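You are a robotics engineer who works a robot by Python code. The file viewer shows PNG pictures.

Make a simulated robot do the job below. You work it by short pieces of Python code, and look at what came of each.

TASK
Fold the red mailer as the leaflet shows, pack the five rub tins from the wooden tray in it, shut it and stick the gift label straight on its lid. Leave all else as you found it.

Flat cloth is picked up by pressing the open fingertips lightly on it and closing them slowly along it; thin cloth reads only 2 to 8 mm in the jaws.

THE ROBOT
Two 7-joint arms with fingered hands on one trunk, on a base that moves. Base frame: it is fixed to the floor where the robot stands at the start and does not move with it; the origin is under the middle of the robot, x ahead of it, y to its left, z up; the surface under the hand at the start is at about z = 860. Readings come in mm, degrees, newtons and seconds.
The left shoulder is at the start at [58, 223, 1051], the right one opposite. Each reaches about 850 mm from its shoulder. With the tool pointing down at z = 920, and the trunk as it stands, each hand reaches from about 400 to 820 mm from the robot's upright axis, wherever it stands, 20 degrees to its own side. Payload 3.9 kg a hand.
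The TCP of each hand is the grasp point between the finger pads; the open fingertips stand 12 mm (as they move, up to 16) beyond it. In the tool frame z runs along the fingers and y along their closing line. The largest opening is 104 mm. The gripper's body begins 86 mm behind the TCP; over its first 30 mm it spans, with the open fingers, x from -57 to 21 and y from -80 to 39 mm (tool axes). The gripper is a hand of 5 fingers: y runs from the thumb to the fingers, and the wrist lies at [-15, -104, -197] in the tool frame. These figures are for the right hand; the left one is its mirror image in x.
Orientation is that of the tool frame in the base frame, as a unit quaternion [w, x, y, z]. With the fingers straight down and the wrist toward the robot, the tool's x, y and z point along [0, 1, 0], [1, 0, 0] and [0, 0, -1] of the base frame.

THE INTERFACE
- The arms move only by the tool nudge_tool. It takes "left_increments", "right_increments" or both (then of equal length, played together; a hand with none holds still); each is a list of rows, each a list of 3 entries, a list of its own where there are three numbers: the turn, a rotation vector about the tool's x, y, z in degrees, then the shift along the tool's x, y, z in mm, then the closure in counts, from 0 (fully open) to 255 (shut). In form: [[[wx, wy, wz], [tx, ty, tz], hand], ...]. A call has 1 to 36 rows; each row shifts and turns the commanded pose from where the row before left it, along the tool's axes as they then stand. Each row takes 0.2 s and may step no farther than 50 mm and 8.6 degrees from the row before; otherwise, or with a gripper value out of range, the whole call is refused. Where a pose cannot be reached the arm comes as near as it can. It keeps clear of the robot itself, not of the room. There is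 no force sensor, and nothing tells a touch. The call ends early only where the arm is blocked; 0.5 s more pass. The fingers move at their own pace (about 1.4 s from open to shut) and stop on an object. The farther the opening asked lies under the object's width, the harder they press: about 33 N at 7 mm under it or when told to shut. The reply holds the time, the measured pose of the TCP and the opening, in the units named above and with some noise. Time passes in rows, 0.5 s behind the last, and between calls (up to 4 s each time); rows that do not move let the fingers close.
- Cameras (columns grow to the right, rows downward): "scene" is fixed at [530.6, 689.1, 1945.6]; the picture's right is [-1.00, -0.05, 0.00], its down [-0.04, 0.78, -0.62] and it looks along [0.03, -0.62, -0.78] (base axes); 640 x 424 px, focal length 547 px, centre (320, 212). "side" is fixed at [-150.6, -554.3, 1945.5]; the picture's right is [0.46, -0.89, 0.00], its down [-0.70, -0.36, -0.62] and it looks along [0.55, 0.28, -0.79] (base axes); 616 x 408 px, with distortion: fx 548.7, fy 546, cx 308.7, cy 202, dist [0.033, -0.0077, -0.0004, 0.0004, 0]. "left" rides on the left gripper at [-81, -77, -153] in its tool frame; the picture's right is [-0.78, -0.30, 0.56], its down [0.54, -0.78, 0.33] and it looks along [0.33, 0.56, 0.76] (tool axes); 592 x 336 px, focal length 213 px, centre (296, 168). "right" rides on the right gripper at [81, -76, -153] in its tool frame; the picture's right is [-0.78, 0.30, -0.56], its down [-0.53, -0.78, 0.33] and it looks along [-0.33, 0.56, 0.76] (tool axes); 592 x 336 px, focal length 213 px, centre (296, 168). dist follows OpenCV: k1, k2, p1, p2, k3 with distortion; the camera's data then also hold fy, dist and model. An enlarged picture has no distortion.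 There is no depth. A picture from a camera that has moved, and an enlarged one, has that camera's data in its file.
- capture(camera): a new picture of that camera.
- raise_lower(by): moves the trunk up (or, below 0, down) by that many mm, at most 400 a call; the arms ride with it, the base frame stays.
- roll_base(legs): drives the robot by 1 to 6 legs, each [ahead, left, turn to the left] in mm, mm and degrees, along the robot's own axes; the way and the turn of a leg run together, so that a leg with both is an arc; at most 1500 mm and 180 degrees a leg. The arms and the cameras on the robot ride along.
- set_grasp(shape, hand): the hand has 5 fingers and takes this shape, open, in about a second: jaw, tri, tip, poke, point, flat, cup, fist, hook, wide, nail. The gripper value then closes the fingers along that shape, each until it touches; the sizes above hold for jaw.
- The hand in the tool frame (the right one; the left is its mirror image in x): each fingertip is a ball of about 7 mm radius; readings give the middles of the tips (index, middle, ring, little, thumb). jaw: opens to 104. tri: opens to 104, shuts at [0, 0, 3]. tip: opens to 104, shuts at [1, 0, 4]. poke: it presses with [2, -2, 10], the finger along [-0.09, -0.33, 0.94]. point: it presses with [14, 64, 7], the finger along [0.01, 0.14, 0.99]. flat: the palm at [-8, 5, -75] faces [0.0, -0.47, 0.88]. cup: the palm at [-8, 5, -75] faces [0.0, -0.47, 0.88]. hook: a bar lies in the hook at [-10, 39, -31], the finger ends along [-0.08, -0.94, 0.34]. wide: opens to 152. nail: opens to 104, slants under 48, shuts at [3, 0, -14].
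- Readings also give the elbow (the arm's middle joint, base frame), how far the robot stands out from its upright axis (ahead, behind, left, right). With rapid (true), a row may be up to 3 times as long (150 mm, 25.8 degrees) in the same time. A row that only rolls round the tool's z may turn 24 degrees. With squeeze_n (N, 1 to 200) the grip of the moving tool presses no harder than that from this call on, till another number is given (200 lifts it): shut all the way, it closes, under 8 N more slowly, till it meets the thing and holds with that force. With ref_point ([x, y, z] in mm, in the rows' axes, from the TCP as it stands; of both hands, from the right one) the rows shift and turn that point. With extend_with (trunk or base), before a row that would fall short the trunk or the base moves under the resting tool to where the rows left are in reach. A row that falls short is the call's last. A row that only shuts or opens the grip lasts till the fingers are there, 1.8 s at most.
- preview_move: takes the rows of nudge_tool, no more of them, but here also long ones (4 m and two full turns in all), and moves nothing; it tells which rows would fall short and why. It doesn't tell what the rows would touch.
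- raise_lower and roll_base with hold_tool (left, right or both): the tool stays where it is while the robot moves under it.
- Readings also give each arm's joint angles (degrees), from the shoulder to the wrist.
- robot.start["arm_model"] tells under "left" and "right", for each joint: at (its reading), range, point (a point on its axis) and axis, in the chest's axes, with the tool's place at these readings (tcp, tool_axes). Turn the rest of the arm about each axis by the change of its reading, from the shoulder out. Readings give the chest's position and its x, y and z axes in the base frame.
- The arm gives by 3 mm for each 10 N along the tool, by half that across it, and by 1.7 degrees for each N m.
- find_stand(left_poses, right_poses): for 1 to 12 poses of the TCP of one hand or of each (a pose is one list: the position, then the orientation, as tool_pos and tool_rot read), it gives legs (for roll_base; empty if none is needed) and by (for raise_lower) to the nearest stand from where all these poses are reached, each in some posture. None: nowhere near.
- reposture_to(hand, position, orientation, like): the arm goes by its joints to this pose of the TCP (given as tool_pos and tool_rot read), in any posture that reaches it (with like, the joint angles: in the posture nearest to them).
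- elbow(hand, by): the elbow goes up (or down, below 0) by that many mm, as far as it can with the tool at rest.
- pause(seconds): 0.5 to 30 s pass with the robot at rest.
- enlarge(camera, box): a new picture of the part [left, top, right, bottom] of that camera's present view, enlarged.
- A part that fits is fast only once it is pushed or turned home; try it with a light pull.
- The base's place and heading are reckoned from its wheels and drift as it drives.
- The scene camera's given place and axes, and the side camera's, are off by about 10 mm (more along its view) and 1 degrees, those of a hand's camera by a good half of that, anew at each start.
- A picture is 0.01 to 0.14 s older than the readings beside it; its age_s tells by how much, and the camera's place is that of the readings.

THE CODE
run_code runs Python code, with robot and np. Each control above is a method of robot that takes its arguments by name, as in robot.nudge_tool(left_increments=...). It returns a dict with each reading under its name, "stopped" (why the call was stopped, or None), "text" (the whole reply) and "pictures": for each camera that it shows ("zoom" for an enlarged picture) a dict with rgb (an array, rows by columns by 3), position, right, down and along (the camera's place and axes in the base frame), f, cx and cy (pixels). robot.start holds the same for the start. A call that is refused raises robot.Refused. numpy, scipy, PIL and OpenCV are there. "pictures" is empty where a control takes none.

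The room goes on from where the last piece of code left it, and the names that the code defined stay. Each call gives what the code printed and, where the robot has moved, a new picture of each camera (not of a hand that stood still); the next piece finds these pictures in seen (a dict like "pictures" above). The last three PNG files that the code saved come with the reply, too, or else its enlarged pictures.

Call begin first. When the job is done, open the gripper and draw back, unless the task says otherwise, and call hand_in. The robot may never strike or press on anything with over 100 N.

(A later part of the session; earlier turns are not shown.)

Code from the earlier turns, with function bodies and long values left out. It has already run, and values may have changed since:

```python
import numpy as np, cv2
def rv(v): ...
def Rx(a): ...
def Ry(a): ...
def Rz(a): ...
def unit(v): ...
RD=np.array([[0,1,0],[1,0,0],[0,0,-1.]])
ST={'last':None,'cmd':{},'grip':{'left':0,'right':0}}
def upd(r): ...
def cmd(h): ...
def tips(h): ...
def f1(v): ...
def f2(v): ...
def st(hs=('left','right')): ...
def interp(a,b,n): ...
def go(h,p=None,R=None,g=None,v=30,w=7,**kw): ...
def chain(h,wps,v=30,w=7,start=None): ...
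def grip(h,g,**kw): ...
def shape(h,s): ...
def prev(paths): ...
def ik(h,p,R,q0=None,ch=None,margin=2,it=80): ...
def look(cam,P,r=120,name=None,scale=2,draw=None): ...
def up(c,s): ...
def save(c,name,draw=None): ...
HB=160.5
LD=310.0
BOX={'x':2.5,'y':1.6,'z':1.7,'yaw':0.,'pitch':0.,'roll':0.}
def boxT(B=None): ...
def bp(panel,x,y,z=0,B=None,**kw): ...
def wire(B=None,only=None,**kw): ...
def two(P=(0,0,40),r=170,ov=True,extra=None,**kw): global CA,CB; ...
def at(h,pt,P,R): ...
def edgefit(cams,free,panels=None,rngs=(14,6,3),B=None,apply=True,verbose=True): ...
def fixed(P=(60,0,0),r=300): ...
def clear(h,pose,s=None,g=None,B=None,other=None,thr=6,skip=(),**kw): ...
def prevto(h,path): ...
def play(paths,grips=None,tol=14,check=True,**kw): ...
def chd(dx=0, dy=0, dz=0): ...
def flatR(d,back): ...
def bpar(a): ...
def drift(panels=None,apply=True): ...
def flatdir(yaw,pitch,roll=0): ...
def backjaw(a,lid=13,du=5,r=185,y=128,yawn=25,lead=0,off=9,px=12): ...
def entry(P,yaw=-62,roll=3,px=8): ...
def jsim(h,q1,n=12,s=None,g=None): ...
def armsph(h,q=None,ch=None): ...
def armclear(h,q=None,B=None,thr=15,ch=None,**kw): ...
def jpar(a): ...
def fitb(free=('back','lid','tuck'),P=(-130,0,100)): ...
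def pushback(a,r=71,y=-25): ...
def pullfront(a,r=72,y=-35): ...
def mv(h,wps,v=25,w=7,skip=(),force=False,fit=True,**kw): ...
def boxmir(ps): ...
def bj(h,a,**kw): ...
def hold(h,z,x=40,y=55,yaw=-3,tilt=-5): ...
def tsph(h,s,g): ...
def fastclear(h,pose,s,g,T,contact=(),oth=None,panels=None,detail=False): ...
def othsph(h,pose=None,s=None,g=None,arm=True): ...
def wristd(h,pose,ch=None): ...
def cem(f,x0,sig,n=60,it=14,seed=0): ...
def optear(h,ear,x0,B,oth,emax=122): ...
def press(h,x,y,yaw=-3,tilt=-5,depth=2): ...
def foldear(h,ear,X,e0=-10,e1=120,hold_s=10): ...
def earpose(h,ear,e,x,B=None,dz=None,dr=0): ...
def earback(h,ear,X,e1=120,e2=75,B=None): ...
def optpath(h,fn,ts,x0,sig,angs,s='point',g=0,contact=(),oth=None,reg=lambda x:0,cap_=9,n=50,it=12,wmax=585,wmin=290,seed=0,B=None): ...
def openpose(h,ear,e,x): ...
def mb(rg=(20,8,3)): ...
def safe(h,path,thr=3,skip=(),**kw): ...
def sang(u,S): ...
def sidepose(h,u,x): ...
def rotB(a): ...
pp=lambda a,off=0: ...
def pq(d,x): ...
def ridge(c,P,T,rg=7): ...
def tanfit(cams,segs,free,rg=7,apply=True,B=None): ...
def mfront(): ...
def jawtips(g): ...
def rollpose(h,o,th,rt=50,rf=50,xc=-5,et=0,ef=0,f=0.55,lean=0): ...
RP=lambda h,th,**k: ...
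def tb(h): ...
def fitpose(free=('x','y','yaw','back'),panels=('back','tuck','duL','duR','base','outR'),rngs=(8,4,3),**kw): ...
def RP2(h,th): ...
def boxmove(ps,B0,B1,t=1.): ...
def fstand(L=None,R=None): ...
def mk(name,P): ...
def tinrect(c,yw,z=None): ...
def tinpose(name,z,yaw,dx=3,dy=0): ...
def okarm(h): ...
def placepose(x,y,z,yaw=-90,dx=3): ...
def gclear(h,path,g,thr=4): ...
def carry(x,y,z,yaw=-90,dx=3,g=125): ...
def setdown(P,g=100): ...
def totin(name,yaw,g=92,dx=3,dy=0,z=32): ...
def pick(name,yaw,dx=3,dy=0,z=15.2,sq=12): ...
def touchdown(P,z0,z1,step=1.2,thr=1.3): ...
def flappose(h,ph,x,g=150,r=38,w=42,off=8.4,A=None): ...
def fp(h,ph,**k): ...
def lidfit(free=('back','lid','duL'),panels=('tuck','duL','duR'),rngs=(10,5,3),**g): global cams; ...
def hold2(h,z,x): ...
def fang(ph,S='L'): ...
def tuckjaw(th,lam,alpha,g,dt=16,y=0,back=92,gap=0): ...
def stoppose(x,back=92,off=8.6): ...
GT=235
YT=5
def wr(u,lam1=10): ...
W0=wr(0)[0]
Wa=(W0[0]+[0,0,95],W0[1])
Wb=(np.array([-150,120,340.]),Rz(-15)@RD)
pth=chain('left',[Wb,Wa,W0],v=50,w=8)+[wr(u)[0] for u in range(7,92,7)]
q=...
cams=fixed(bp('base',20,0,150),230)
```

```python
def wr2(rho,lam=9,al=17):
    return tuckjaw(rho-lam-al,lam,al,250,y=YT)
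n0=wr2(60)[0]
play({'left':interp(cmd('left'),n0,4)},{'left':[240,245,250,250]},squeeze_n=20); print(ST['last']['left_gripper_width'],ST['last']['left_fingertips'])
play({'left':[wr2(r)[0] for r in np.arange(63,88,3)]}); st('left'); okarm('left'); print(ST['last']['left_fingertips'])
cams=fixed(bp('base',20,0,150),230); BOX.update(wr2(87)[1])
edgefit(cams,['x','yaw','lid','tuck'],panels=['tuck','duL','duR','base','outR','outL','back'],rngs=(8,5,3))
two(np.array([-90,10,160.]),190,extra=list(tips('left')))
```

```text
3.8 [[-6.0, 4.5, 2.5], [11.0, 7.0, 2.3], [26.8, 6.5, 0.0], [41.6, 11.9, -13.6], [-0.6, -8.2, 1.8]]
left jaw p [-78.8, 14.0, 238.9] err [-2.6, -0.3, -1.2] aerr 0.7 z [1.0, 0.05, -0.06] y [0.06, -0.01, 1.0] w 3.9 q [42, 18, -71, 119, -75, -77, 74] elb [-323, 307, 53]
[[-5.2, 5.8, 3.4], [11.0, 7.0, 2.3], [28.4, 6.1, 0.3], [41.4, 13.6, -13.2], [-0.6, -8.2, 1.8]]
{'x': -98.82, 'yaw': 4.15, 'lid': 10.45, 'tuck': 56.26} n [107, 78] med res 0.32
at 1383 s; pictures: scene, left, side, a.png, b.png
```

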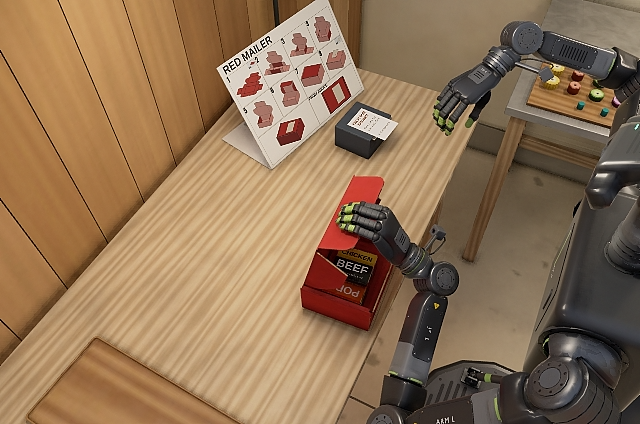

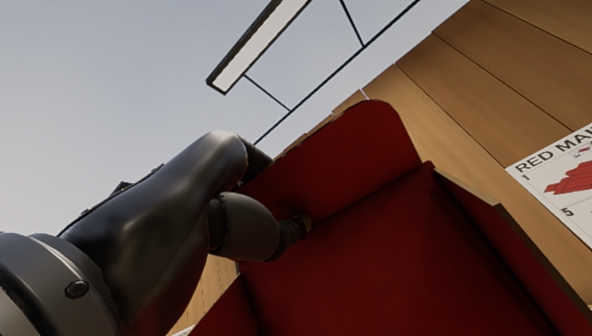

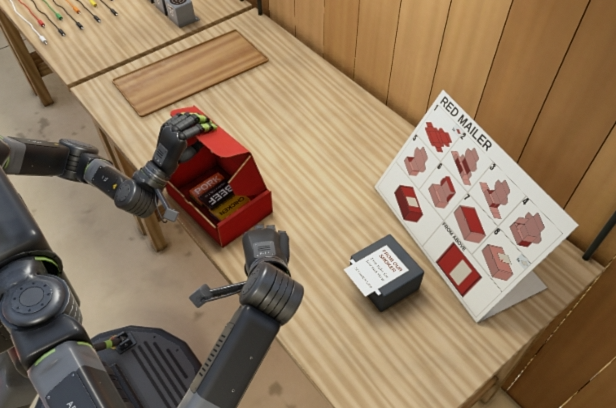

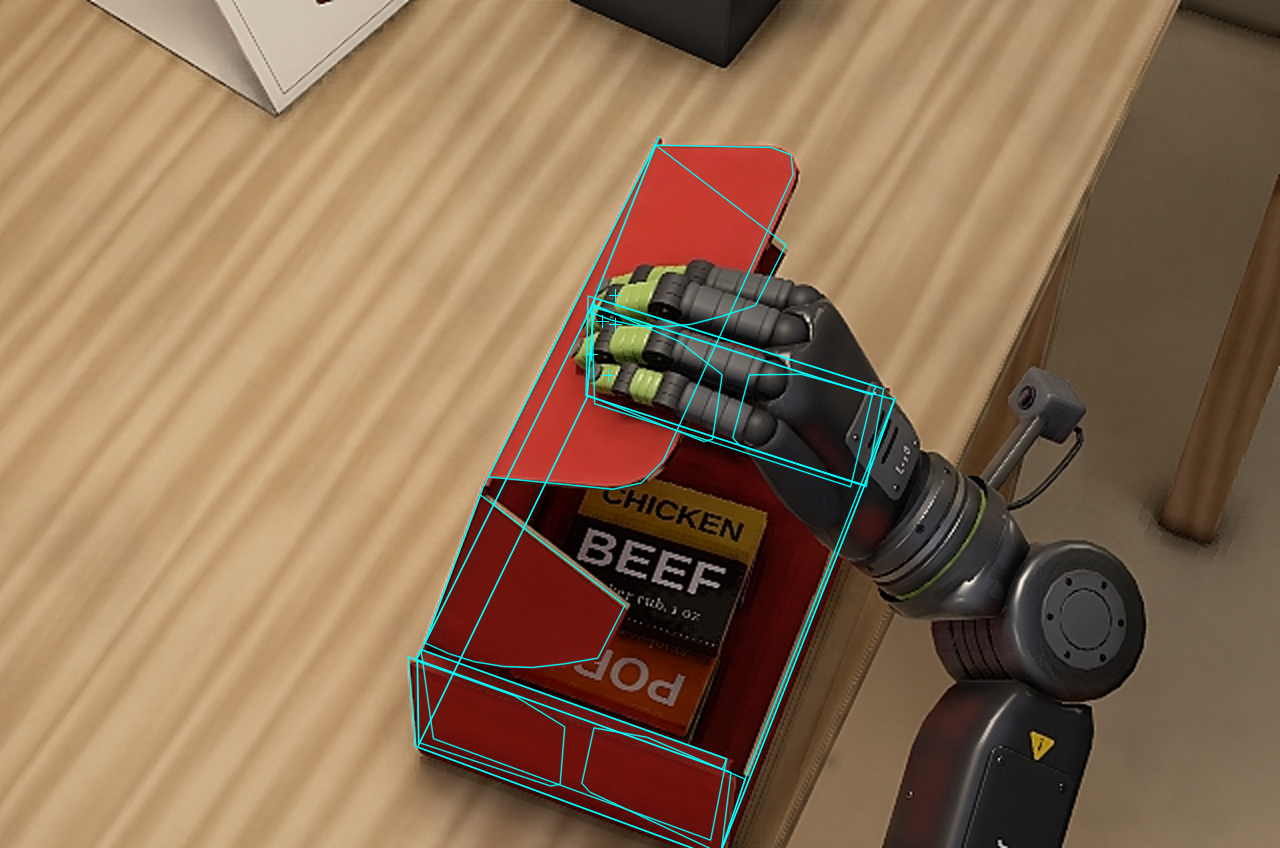

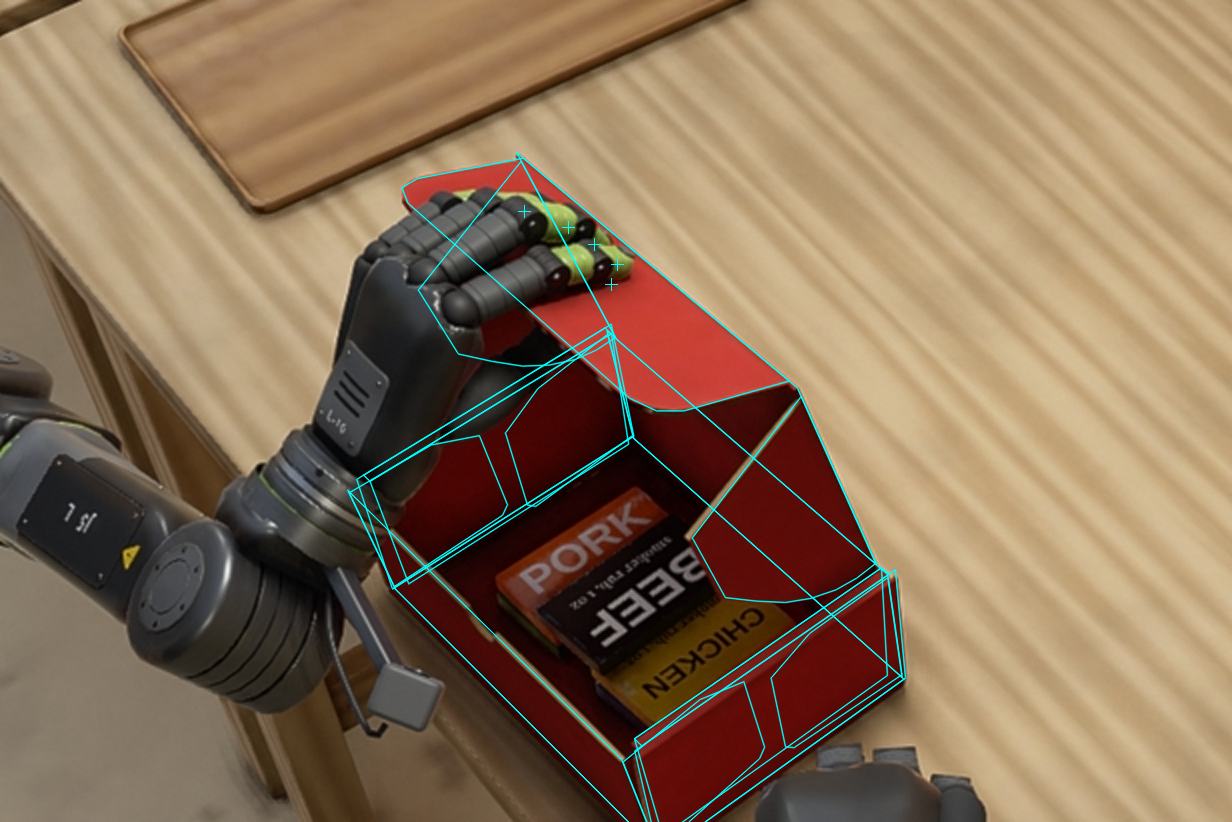

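```python
def about(ps,P,ax,a):
    Q=rv(unit(ax)*a); return (P+Q@(ps[0]-P),Q@ps[1])
Rb=boxT()['base'][0]; AX=-Rb[:,1]; PC=bp('tuck',LD,0); C0=cmd('left'); q=None
for d in (0,8,14,18,22):
    ps=about(C0,PC,AX,d); q,e=ik('left',*ps,q0=q); print(d,f1(q),round(e,1),armclear('left',q,thr=45),clear('left',ps,thr=30,skip=('tuck','lid')))
print(prevto('left',[about(C0,PC,AX,d) for d in range(3,19,3)]))
```

```text
0 [42.8, 18.2, -70.5, 118.0, -75.0, -76.3, 75.6] 0.0 {} {}
8 [42.9, 19.3, -72.9, 112.9, -85.3, -76.1, 84.0] 0.1 {'front:arm': 43.1} {}
14 [43.5, 19.7, -74.6, 108.5, -92.5, -77.3, 90.1] 0.0 {'front:arm': 24.7, 'feL:arm': 36.6, 'outL:arm': 42.9} {'front:wr': 18.1}
18 [44.1, 19.7, -75.7, 105.3, -97.0, -78.6, 93.9] 0.0 {'front:arm': 14.0, 'feL:arm': 28.7, 'outL:arm': 35.0, 'spL:arm': 38.4, 'inL:arm': 37.9} {'front:cam': 17.8, 'front:wr': 4.6}
22 [44.9, 19.5, -76.7, 101.9, -101.1, -80.3, 97.5] 0.0 {'base:arm': 44.9, 'front:arm': 4.2, 'feL:arm': 20.8, 'outL:arm': 26.3, 'spL:arm': 31.3, 'inL:arm': 29.5, 'table:arm': 32.1} {'feR:cam': 23.5, 'front:cam': 4.3, 'front:wr': -8.9, 'inR:cam': 24.2, 'outR:cam': 26.6, 'spR:cam': 24.5, 'table:wr': 26.4}
every row is in reach
at 1383 s; pictures: scene, side
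```

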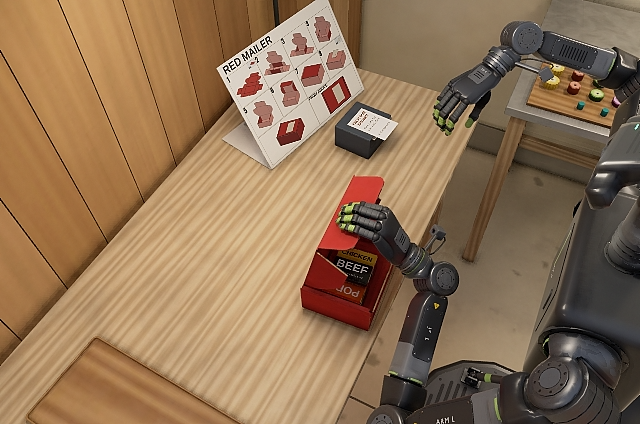

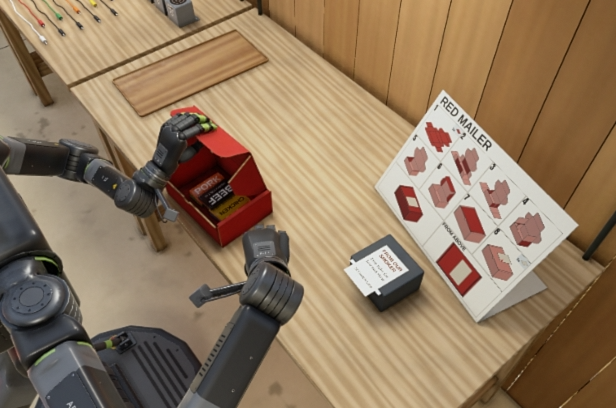

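```python
play({'left':[about(C0,PC,AX,d) for d in range(3,16,3)]}); okarm('left')
cams=fixed(bp('base',20,0,150),230); BOX.update(tuck=71)
edgefit(cams,['x','y','yaw','lid','tuck'],panels=['tuck','duL','duR','base','outR','outL','back'],rngs=(8,5,3)); save(up(cams[1],2),'c.png',wire())
upd(robot.pause(seconds=8))
# ease back: un-turn about the crease and let the lid come upright
PH=bp('lid',HB,0); C1=cmd('left'); PC=bp('tuck',LD,0)
pth=[about(about(C1,PC,AX,-35*t),PH,AX,-7*t) for t in np.linspace(0.1,1,10)]
play({'left':pth},{'left':list(np.linspace(250,215,10))}); grip('left',130); st('left'); okarm('left')
lidfit(free=('lid','tuck'),lid=3,tuck=47)
print(clear('left',cmd('left'),thr=12))
two(np.array([-90,10,160.]),190,extra=list(tips('left')))
```

```text
ARM {'front:arm': 24.5}
{'x': -98.07, 'y': 8.72, 'yaw': 4.47, 'lid': 9.74, 'tuck': 71.14} n [108, 82] med res 0.23 
left jaw p [-53.4, 17.3, 252.7] err [-1.5, 1.2, 0.8] aerr 0.3 z [0.87, 0.04, -0.5] y [0.5, 0.03, 0.87] w 48.7 q [48, 10, -56, 125, -38, -88, 51] elb [-291, 263, 72]
{'lid': 0.93, 'tuck': 54.3} n [49, 46] med res 0.13 
{}
at 1397 s; pictures: scene, left, side, c.png, a.png, b.png
```

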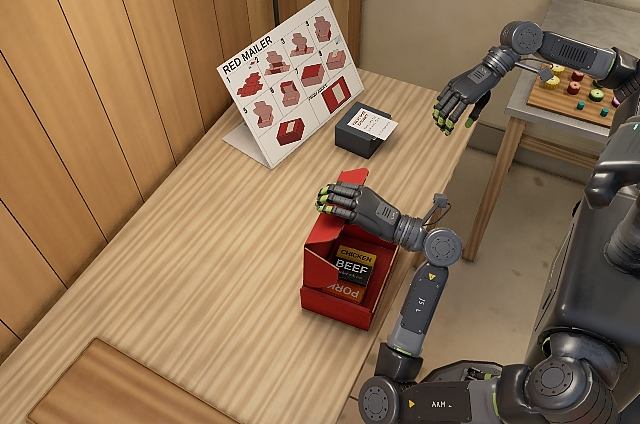

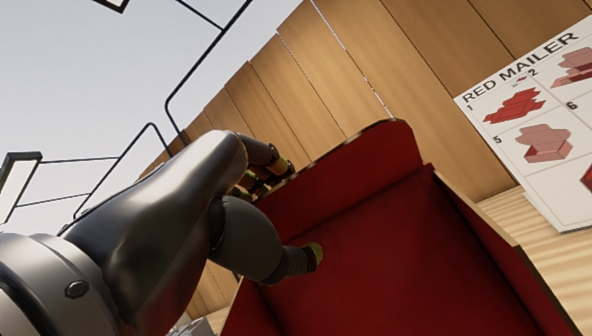

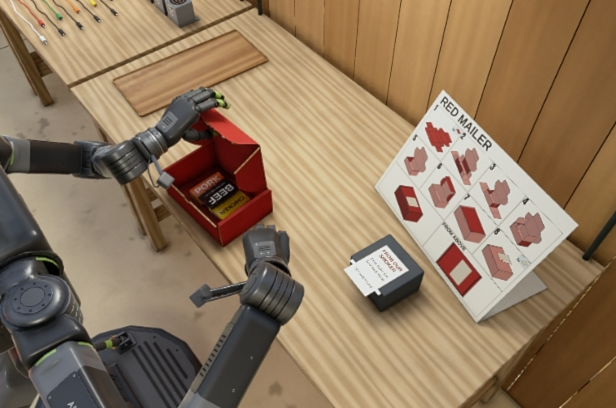

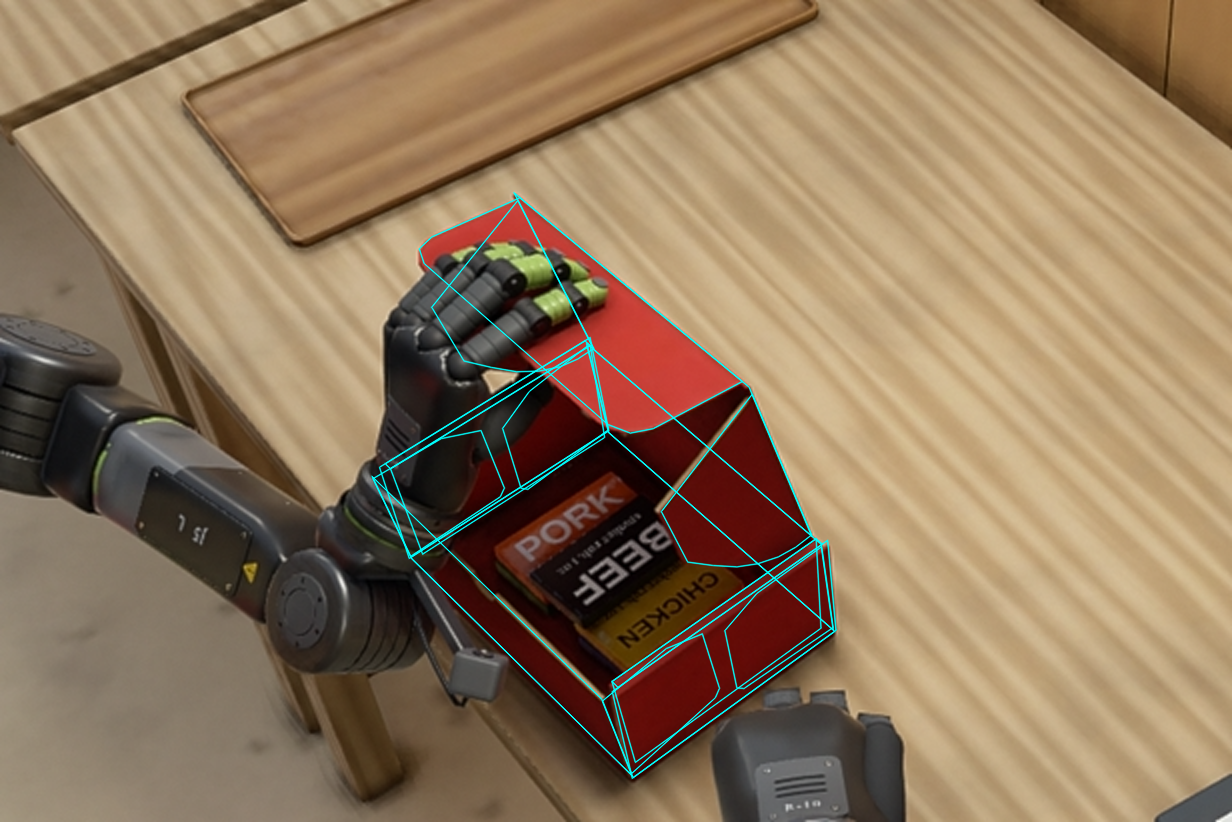

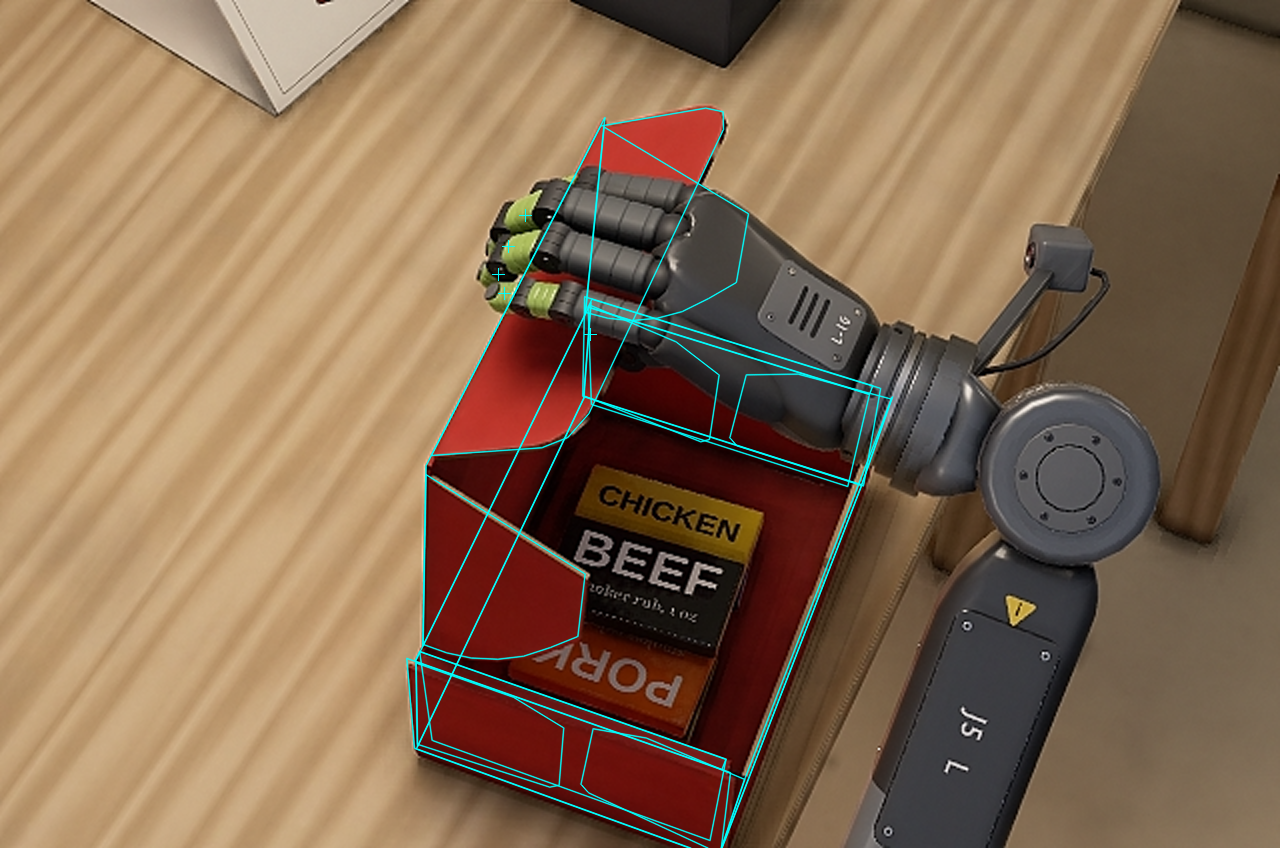

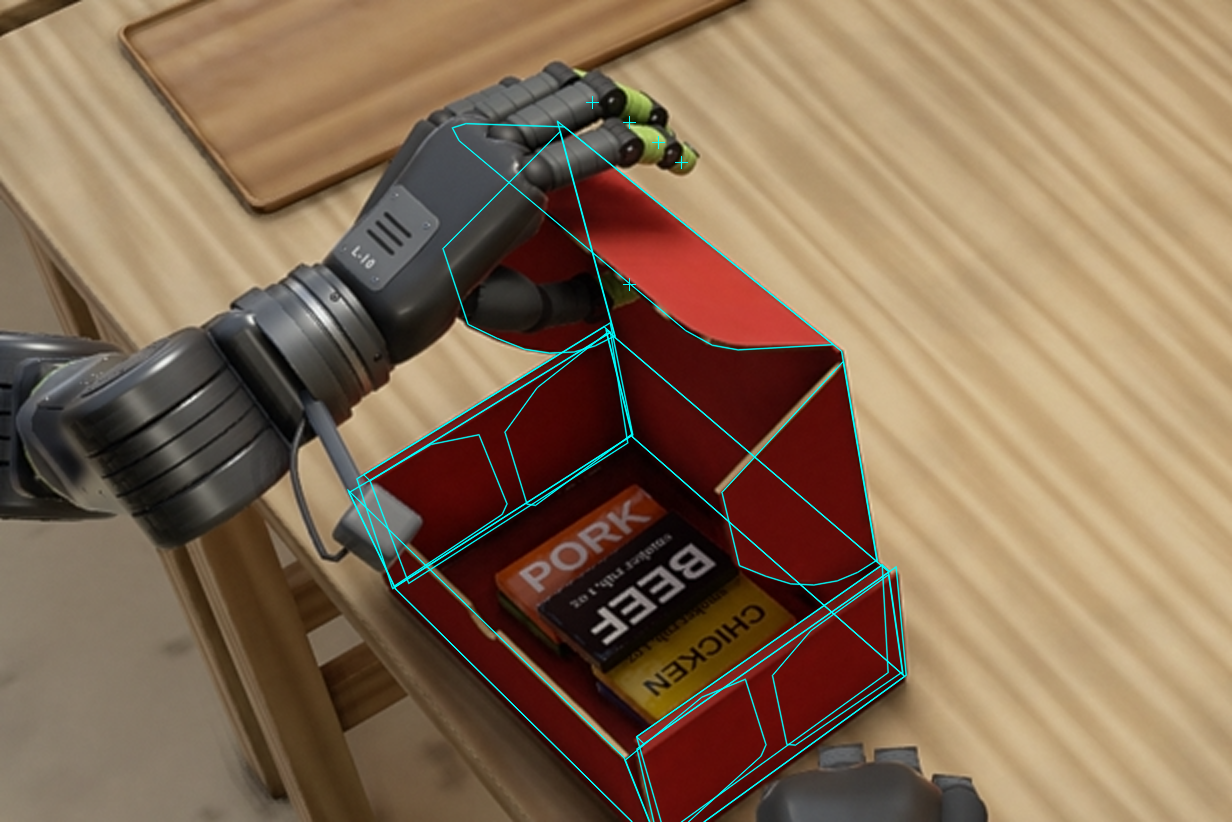

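```python
G2=165
def padpose(th,lam,rho,d=55,y=-25,g=G2,back=92,off=8.4):
    A=dict(back=back,lid=lam-(back-90),tuck=th)
    R=Rz(BOX['yaw'])@Ry(-rho)@RD
    return at('left',jawtips(g)[0],bp('tuck',LD+d,y,-off,**A),R),A
def s2(t):
    return padpose(np.interp(t,[0,.25,.6,1],[54,60,78,98]),np.interp(t,[0,.25,.6,1],[3,12,18,20]),np.interp(t,[0,1],[22,58]))
C=cmd('left'); S0=padpose(54.3,3,22,off=22)[0]
w=[(C[0]-C[1][:,2]*42,C[1]@Rx(12)),S0]
print(f2(w[0][1][:,2]),f2(S0[1][:,2]),f1(w[0][0]),f1(S0[0]))
print(safe('left',chain('left',w,v=6,w=3),g=130,thr=8))
pth=chain('left',w,v=20,w=6)+[s2(t)[0] for t in np.linspace(0,1,12)]
print(len(pth),prev({'left':pth})[:500])
for t in (0,.3,.6,1): ps,A=s2(t); print(t,round(wristd('left',ps)),clear('left',ps,'jaw',G2,thr=10,**A))
```

```text
[0.74, 0.03, -0.67] [0.37, 0.03, -0.93] [-88.3, 14.6, 272.9] [-90.1, -9.7, 277.1]
{}
20 every row is in reach
left fingertips at the last pose, as now bent (base frame): [[470.0, 22.0, 1073.0], [475.0, 38.0, 1073.0], [478.0, 55.0, 1076.0], [475.0, 72.0, 1084.0], [439.0, 40.0, 1019.0]]
0 369 {'tuck:i2': 5.1, 'tuck:i3': -1.3, 'tuck:l3': 9.8, 'tuck:m3': -1.8, 'tuck:r3': 1.3}
0.3 319 {'tuck:i2': 6.8, 'tuck:i3': -1.2, 'tuck:m3': -1.7, 'tuck:r3': 1.7}
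0.6 296 {'tuck:i2': 8.8, 'tuck:i3': -1.1, 'tuck:m3': -1.6, 'tuck:r3': 2.3}
1 305 {'tuck:i3': -1.0, 'tuck:m3': -1.5, 'tuck:r3': 2.6}
at 1397 s; pictures: scene, side
```

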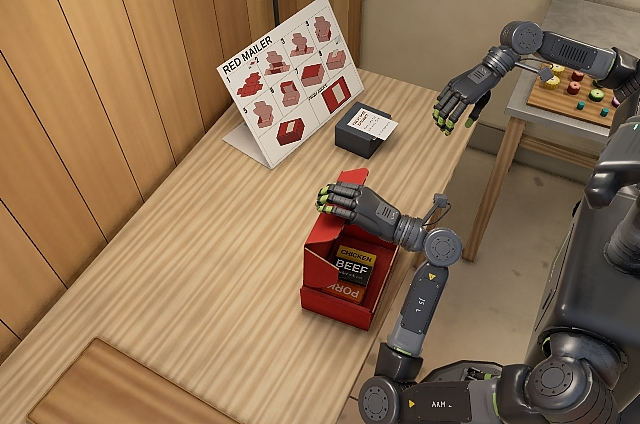

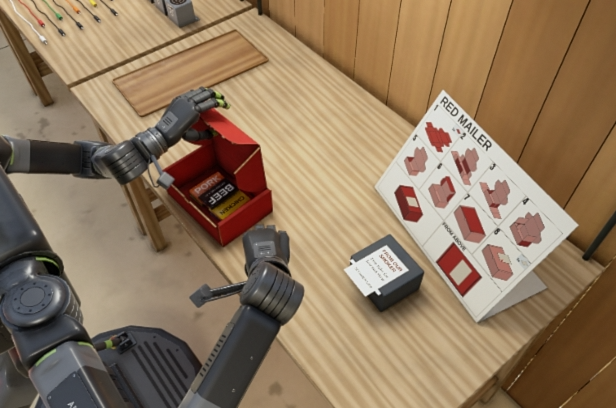

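```python
mv('left',[w[0]],v=15,w=5,fit=False); st('left'); okarm('left')
mv('left',[S0],v=15,w=5); st('left'); okarm('left'); grip('left',G2)
go('left',*s2(0)[0],v=4)
play({'left':[s2(t)[0] for t in np.linspace(0.03,0.6,18)]}); st('left'); okarm('left')
cams=fixed(bp('base',20,0,150),230); BOX.update(s2(.6)[1])
edgefit(cams,['x','yaw','lid','tuck'],panels=['tuck','duL','duR','base','outR','outL','back'],rngs=(10,5,3))
Rt,tt=boxT()['tuck']; print(f1((tips('left')[0]-tt)@Rt-[LD,0,0]))
two(np.array([-90,10,160.]),190,extra=list(tips('left')))
```

```text
left jaw p [-89.9, 15.4, 271.1] err [-1.6, 0.9, -1.8] aerr 0.5 z [0.74, 0.03, -0.67] y [0.67, 0.03, 0.74] w 49.1 q [53, 2, -51, 131, -28, -106, 39] elb [-270, 218, 94]
left jaw p [-90.6, -9.1, 278.0] err [-0.3, 0.4, 0.7] aerr 0.1 z [0.37, 0.03, -0.93] y [0.92, 0.07, 0.38] w 49.2 q [128, 16, -99, 115, 63, -90, 104] elb [-267, 293, 477]
left jaw p [-147.0, -12.5, 217.5] err [-1.5, 1.6, 1.9] aerr 0.3 z [0.69, 0.05, -0.72] y [0.72, 0.05, 0.69] w 36.9 q [125, 1, -113, 133, 43, -112, 135] elb [-249, 210, 462]
{'x': -97.61, 'yaw': 4.52, 'lid': 17.34, 'tuck': 73.09} n [101, 100] med res 0.24 
[53.8, -23.5, -7.2]
at 1409 s; pictures: scene, left, side, a.png, b.png
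```

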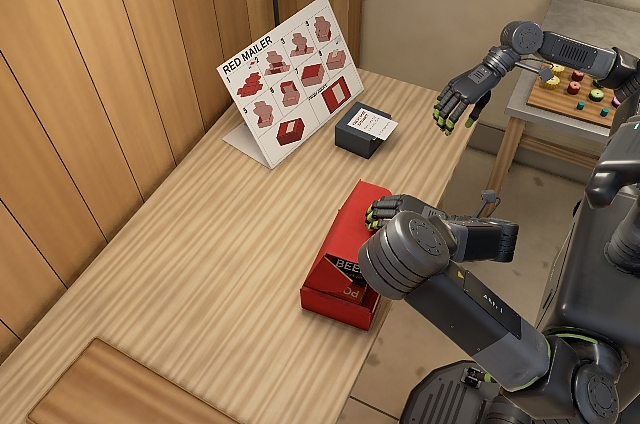

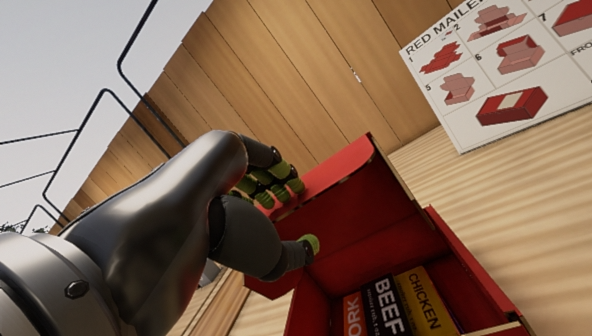

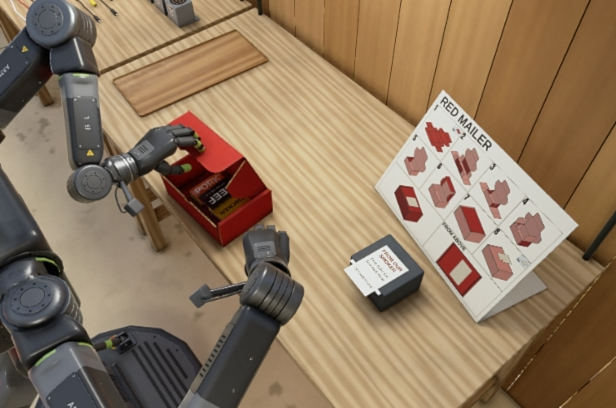

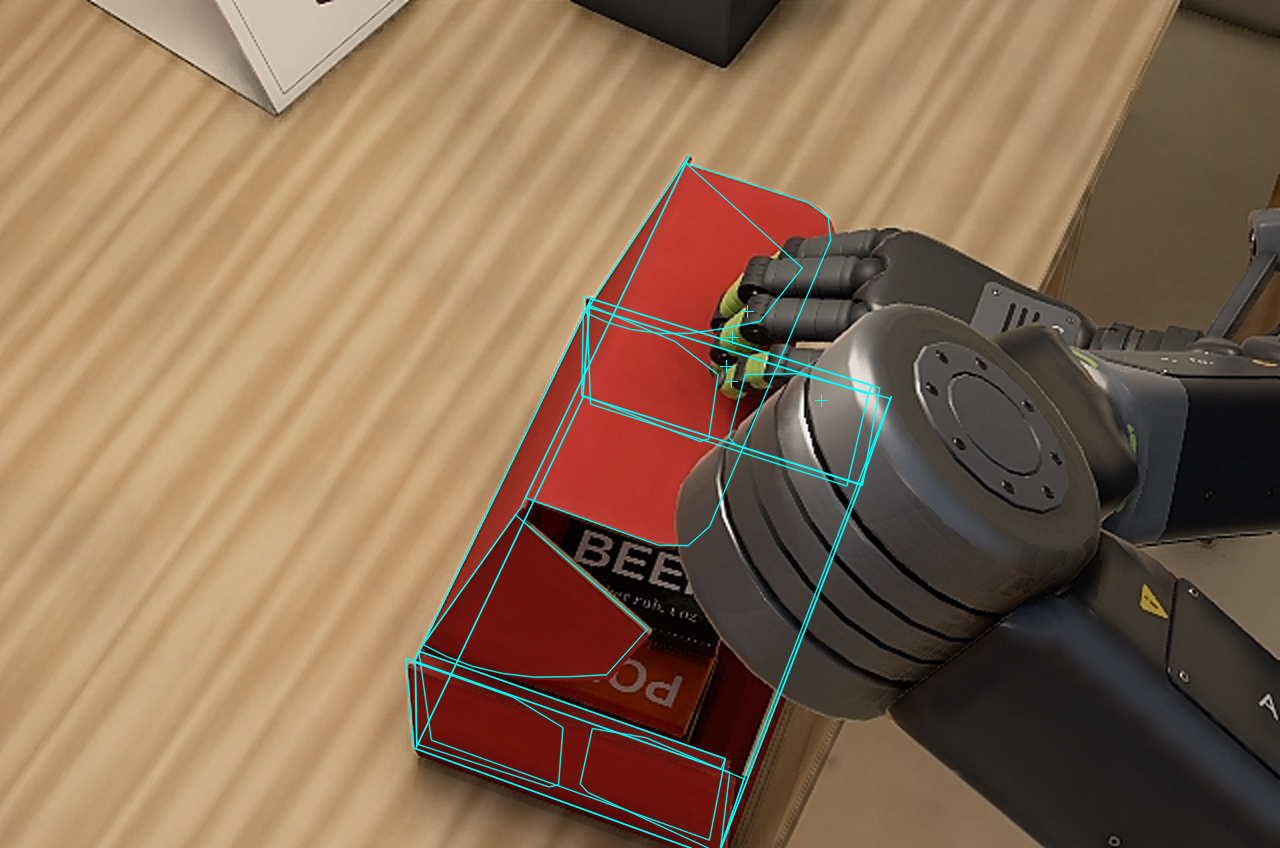

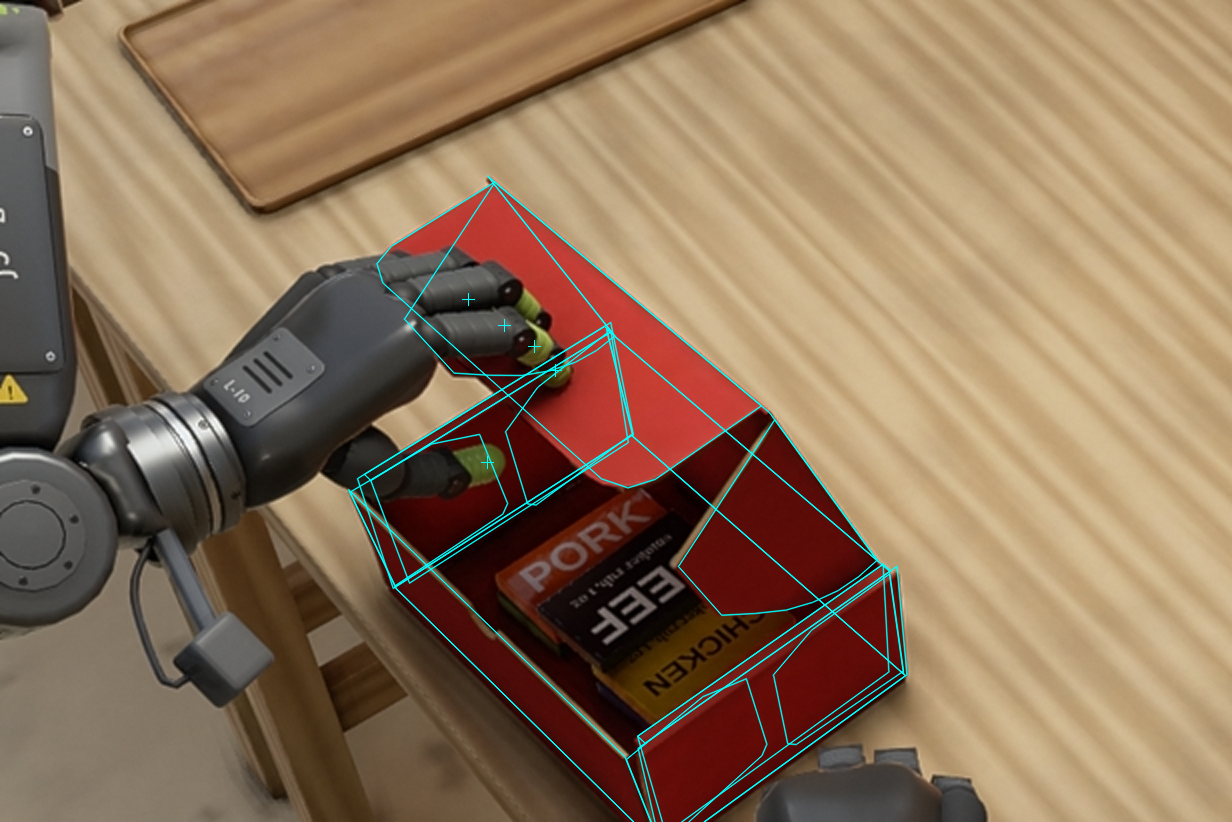

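```python
BX=dict(BOX); BOX.update(x=-98.07,yaw=4.47)
def s2b(t): return padpose(np.interp(t,[0,1],[78,99]),np.interp(t,[0,1],[18,28]),np.interp(t,[0,1],[43.6,66]))
pth=[s2b(t)[0] for t in np.linspace(0.06,1,14)]
play({'left':pth}); st('left'); okarm('left')
cams=fixed(bp('base',20,0,150),230); BOX.update(lid=27,tuck=95)
edgefit(cams,['x','yaw','lid','tuck'],panels=['tuck','duL','duR','base','outR','outL','back'],rngs=(10,5,3))
Rt,tt=boxT()['tuck']; print(f1((tips('left')[0]-tt)@Rt-[LD,0,0]))
two(np.array([-90,10,160.]),190,extra=list(tips('left')))
upd(robot.pause(seconds=3))
pth=[padpose(np.interp(t,[0,1],[99,76]),np.interp(t,[0,1],[28,10]),np.interp(t,[0,1],[66,45]),off=np.interp(t,[0,.7,1],[8.4,8.4,22]))[0] for t in np.linspace(0.08,1,12)]
play({'left':pth}); st('left'); okarm('left')
lidfit(free=('lid','tuck'),lid=8,tuck=76); save(up(cams[1],2),'c.png',wire())
```

```text
Traceback (most recent call last):
  File "code187", line 4, in <module>
    play({'left':pth}); st('left'); okarm('left')
    ~~~~^^^^^^^^^^^^^^
RuntimeError: PREVIEW: left hand would fall short: row 9, 10, 11, 12 (row 9: the arm would meet the robot's body; short by 4.0 mm and 2.0 degrees; another posture of the arm reaches the last pose; with extend_with the robot looks for a place from which the rows are in reach)
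left
at 1409 s; pictures: scene, side
```

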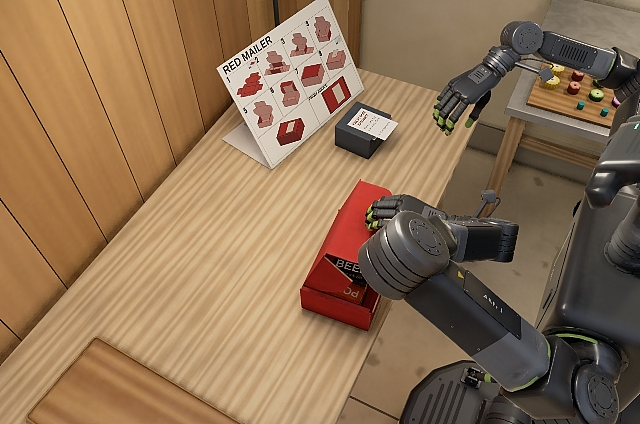

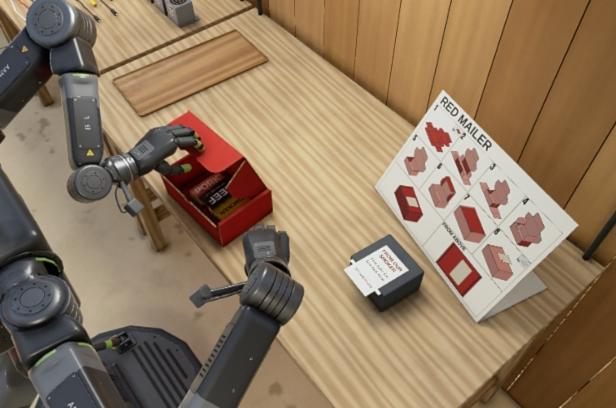

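```python
for lam,rho in [(20,58),(20,52),(17,55),(24,55),(15,55)]:
    pth=[padpose(np.interp(t,[0,1],[78,100]),np.interp(t,[0,1],[18,lam]),np.interp(t,[0,1],[43.6,rho]))[0] for t in np.linspace(0.07,1,12)]
    print(lam,rho,prevto('left',pth)[:130])
```

```text
20 58 every row is in reach
20 52 every row is in reach
17 55 every row is in reach
24 55 every row is in reach
15 55 every row is in reach
at 1409 s; pictures: scene, side
```

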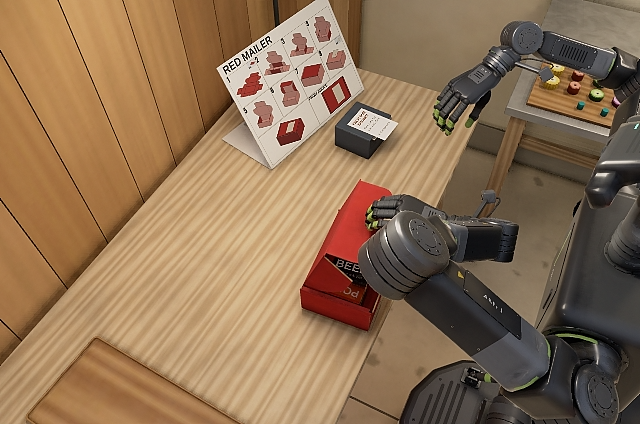

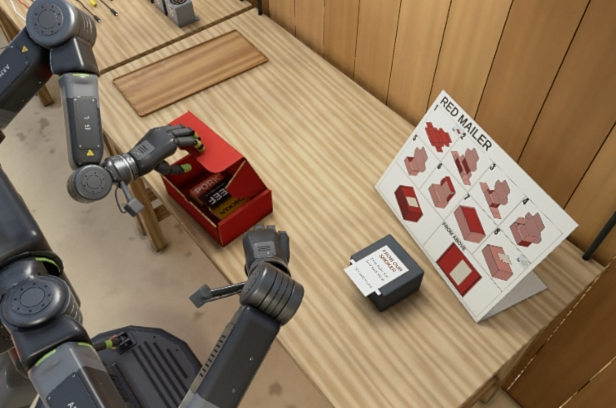

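```python
pth=[padpose(np.interp(t,[0,1],[78,100]),18,np.interp(t,[0,1],[43.6,52]))[0] for t in np.linspace(0.07,1,12)]
back=[padpose(np.interp(t,[0,1],[100,76]),np.interp(t,[0,1],[18,5]),np.interp(t,[0,1],[52,35]),off=np.interp(t,[0,.7,1],[8.4,8.4,24]))[0] for t in np.linspace(0.08,1,12)]
play({'left':pth}); st('left'); okarm('left')
cams=fixed(bp('base',20,0,150),230); BOX.update(lid=17,tuck=95)
edgefit(cams,['x','yaw','lid','tuck'],panels=['tuck','duL','duR','base','outR','outL','back'],rngs=(10,5,3))
Rt,tt=boxT()['tuck']; print(f1((tips('left')[0]-tt)@Rt-[LD,0,0]))
two(np.array([-90,10,160.]),190,extra=list(tips('left')))
upd(robot.pause(seconds=3))
play({'left':back}); st('left'); okarm('left')
lidfit(free=('lid','tuck'),lid=3,tuck=76); save(up(cams[1],2),'c.png',wire())
```

```text
left jaw p [-143.1, -13.3, 192.7] err [-3.0, 0.3, 1.0] aerr 0.4 z [0.79, 0.06, -0.61] y [0.61, 0.05, 0.79] w 37.0 q [126, -9, -124, 132, 40, -115, 149] elb [-254, 151, 461]
{'x': -97.61, 'yaw': 4.52, 'lid': 18.36, 'tuck': 96.7} n [103, 93] med res 0.27 
[51.9, -24.5, -8.5]
left jaw p [-109.5, -10.4, 256.4] err [-0.1, 0.9, 1.1] aerr 0.5 z [0.58, 0.04, -0.82] y [0.81, 0.06, 0.58] w 37.4 q [131, 10, -108, 125, 51, -95, 122] elb [-271, 260, 496]
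{'lid': 7.29, 'tuck': 74.39} n [57, 38] med res 0.17
at 1418 s; pictures: scene, left, side, a.png, b.png, c.png
```

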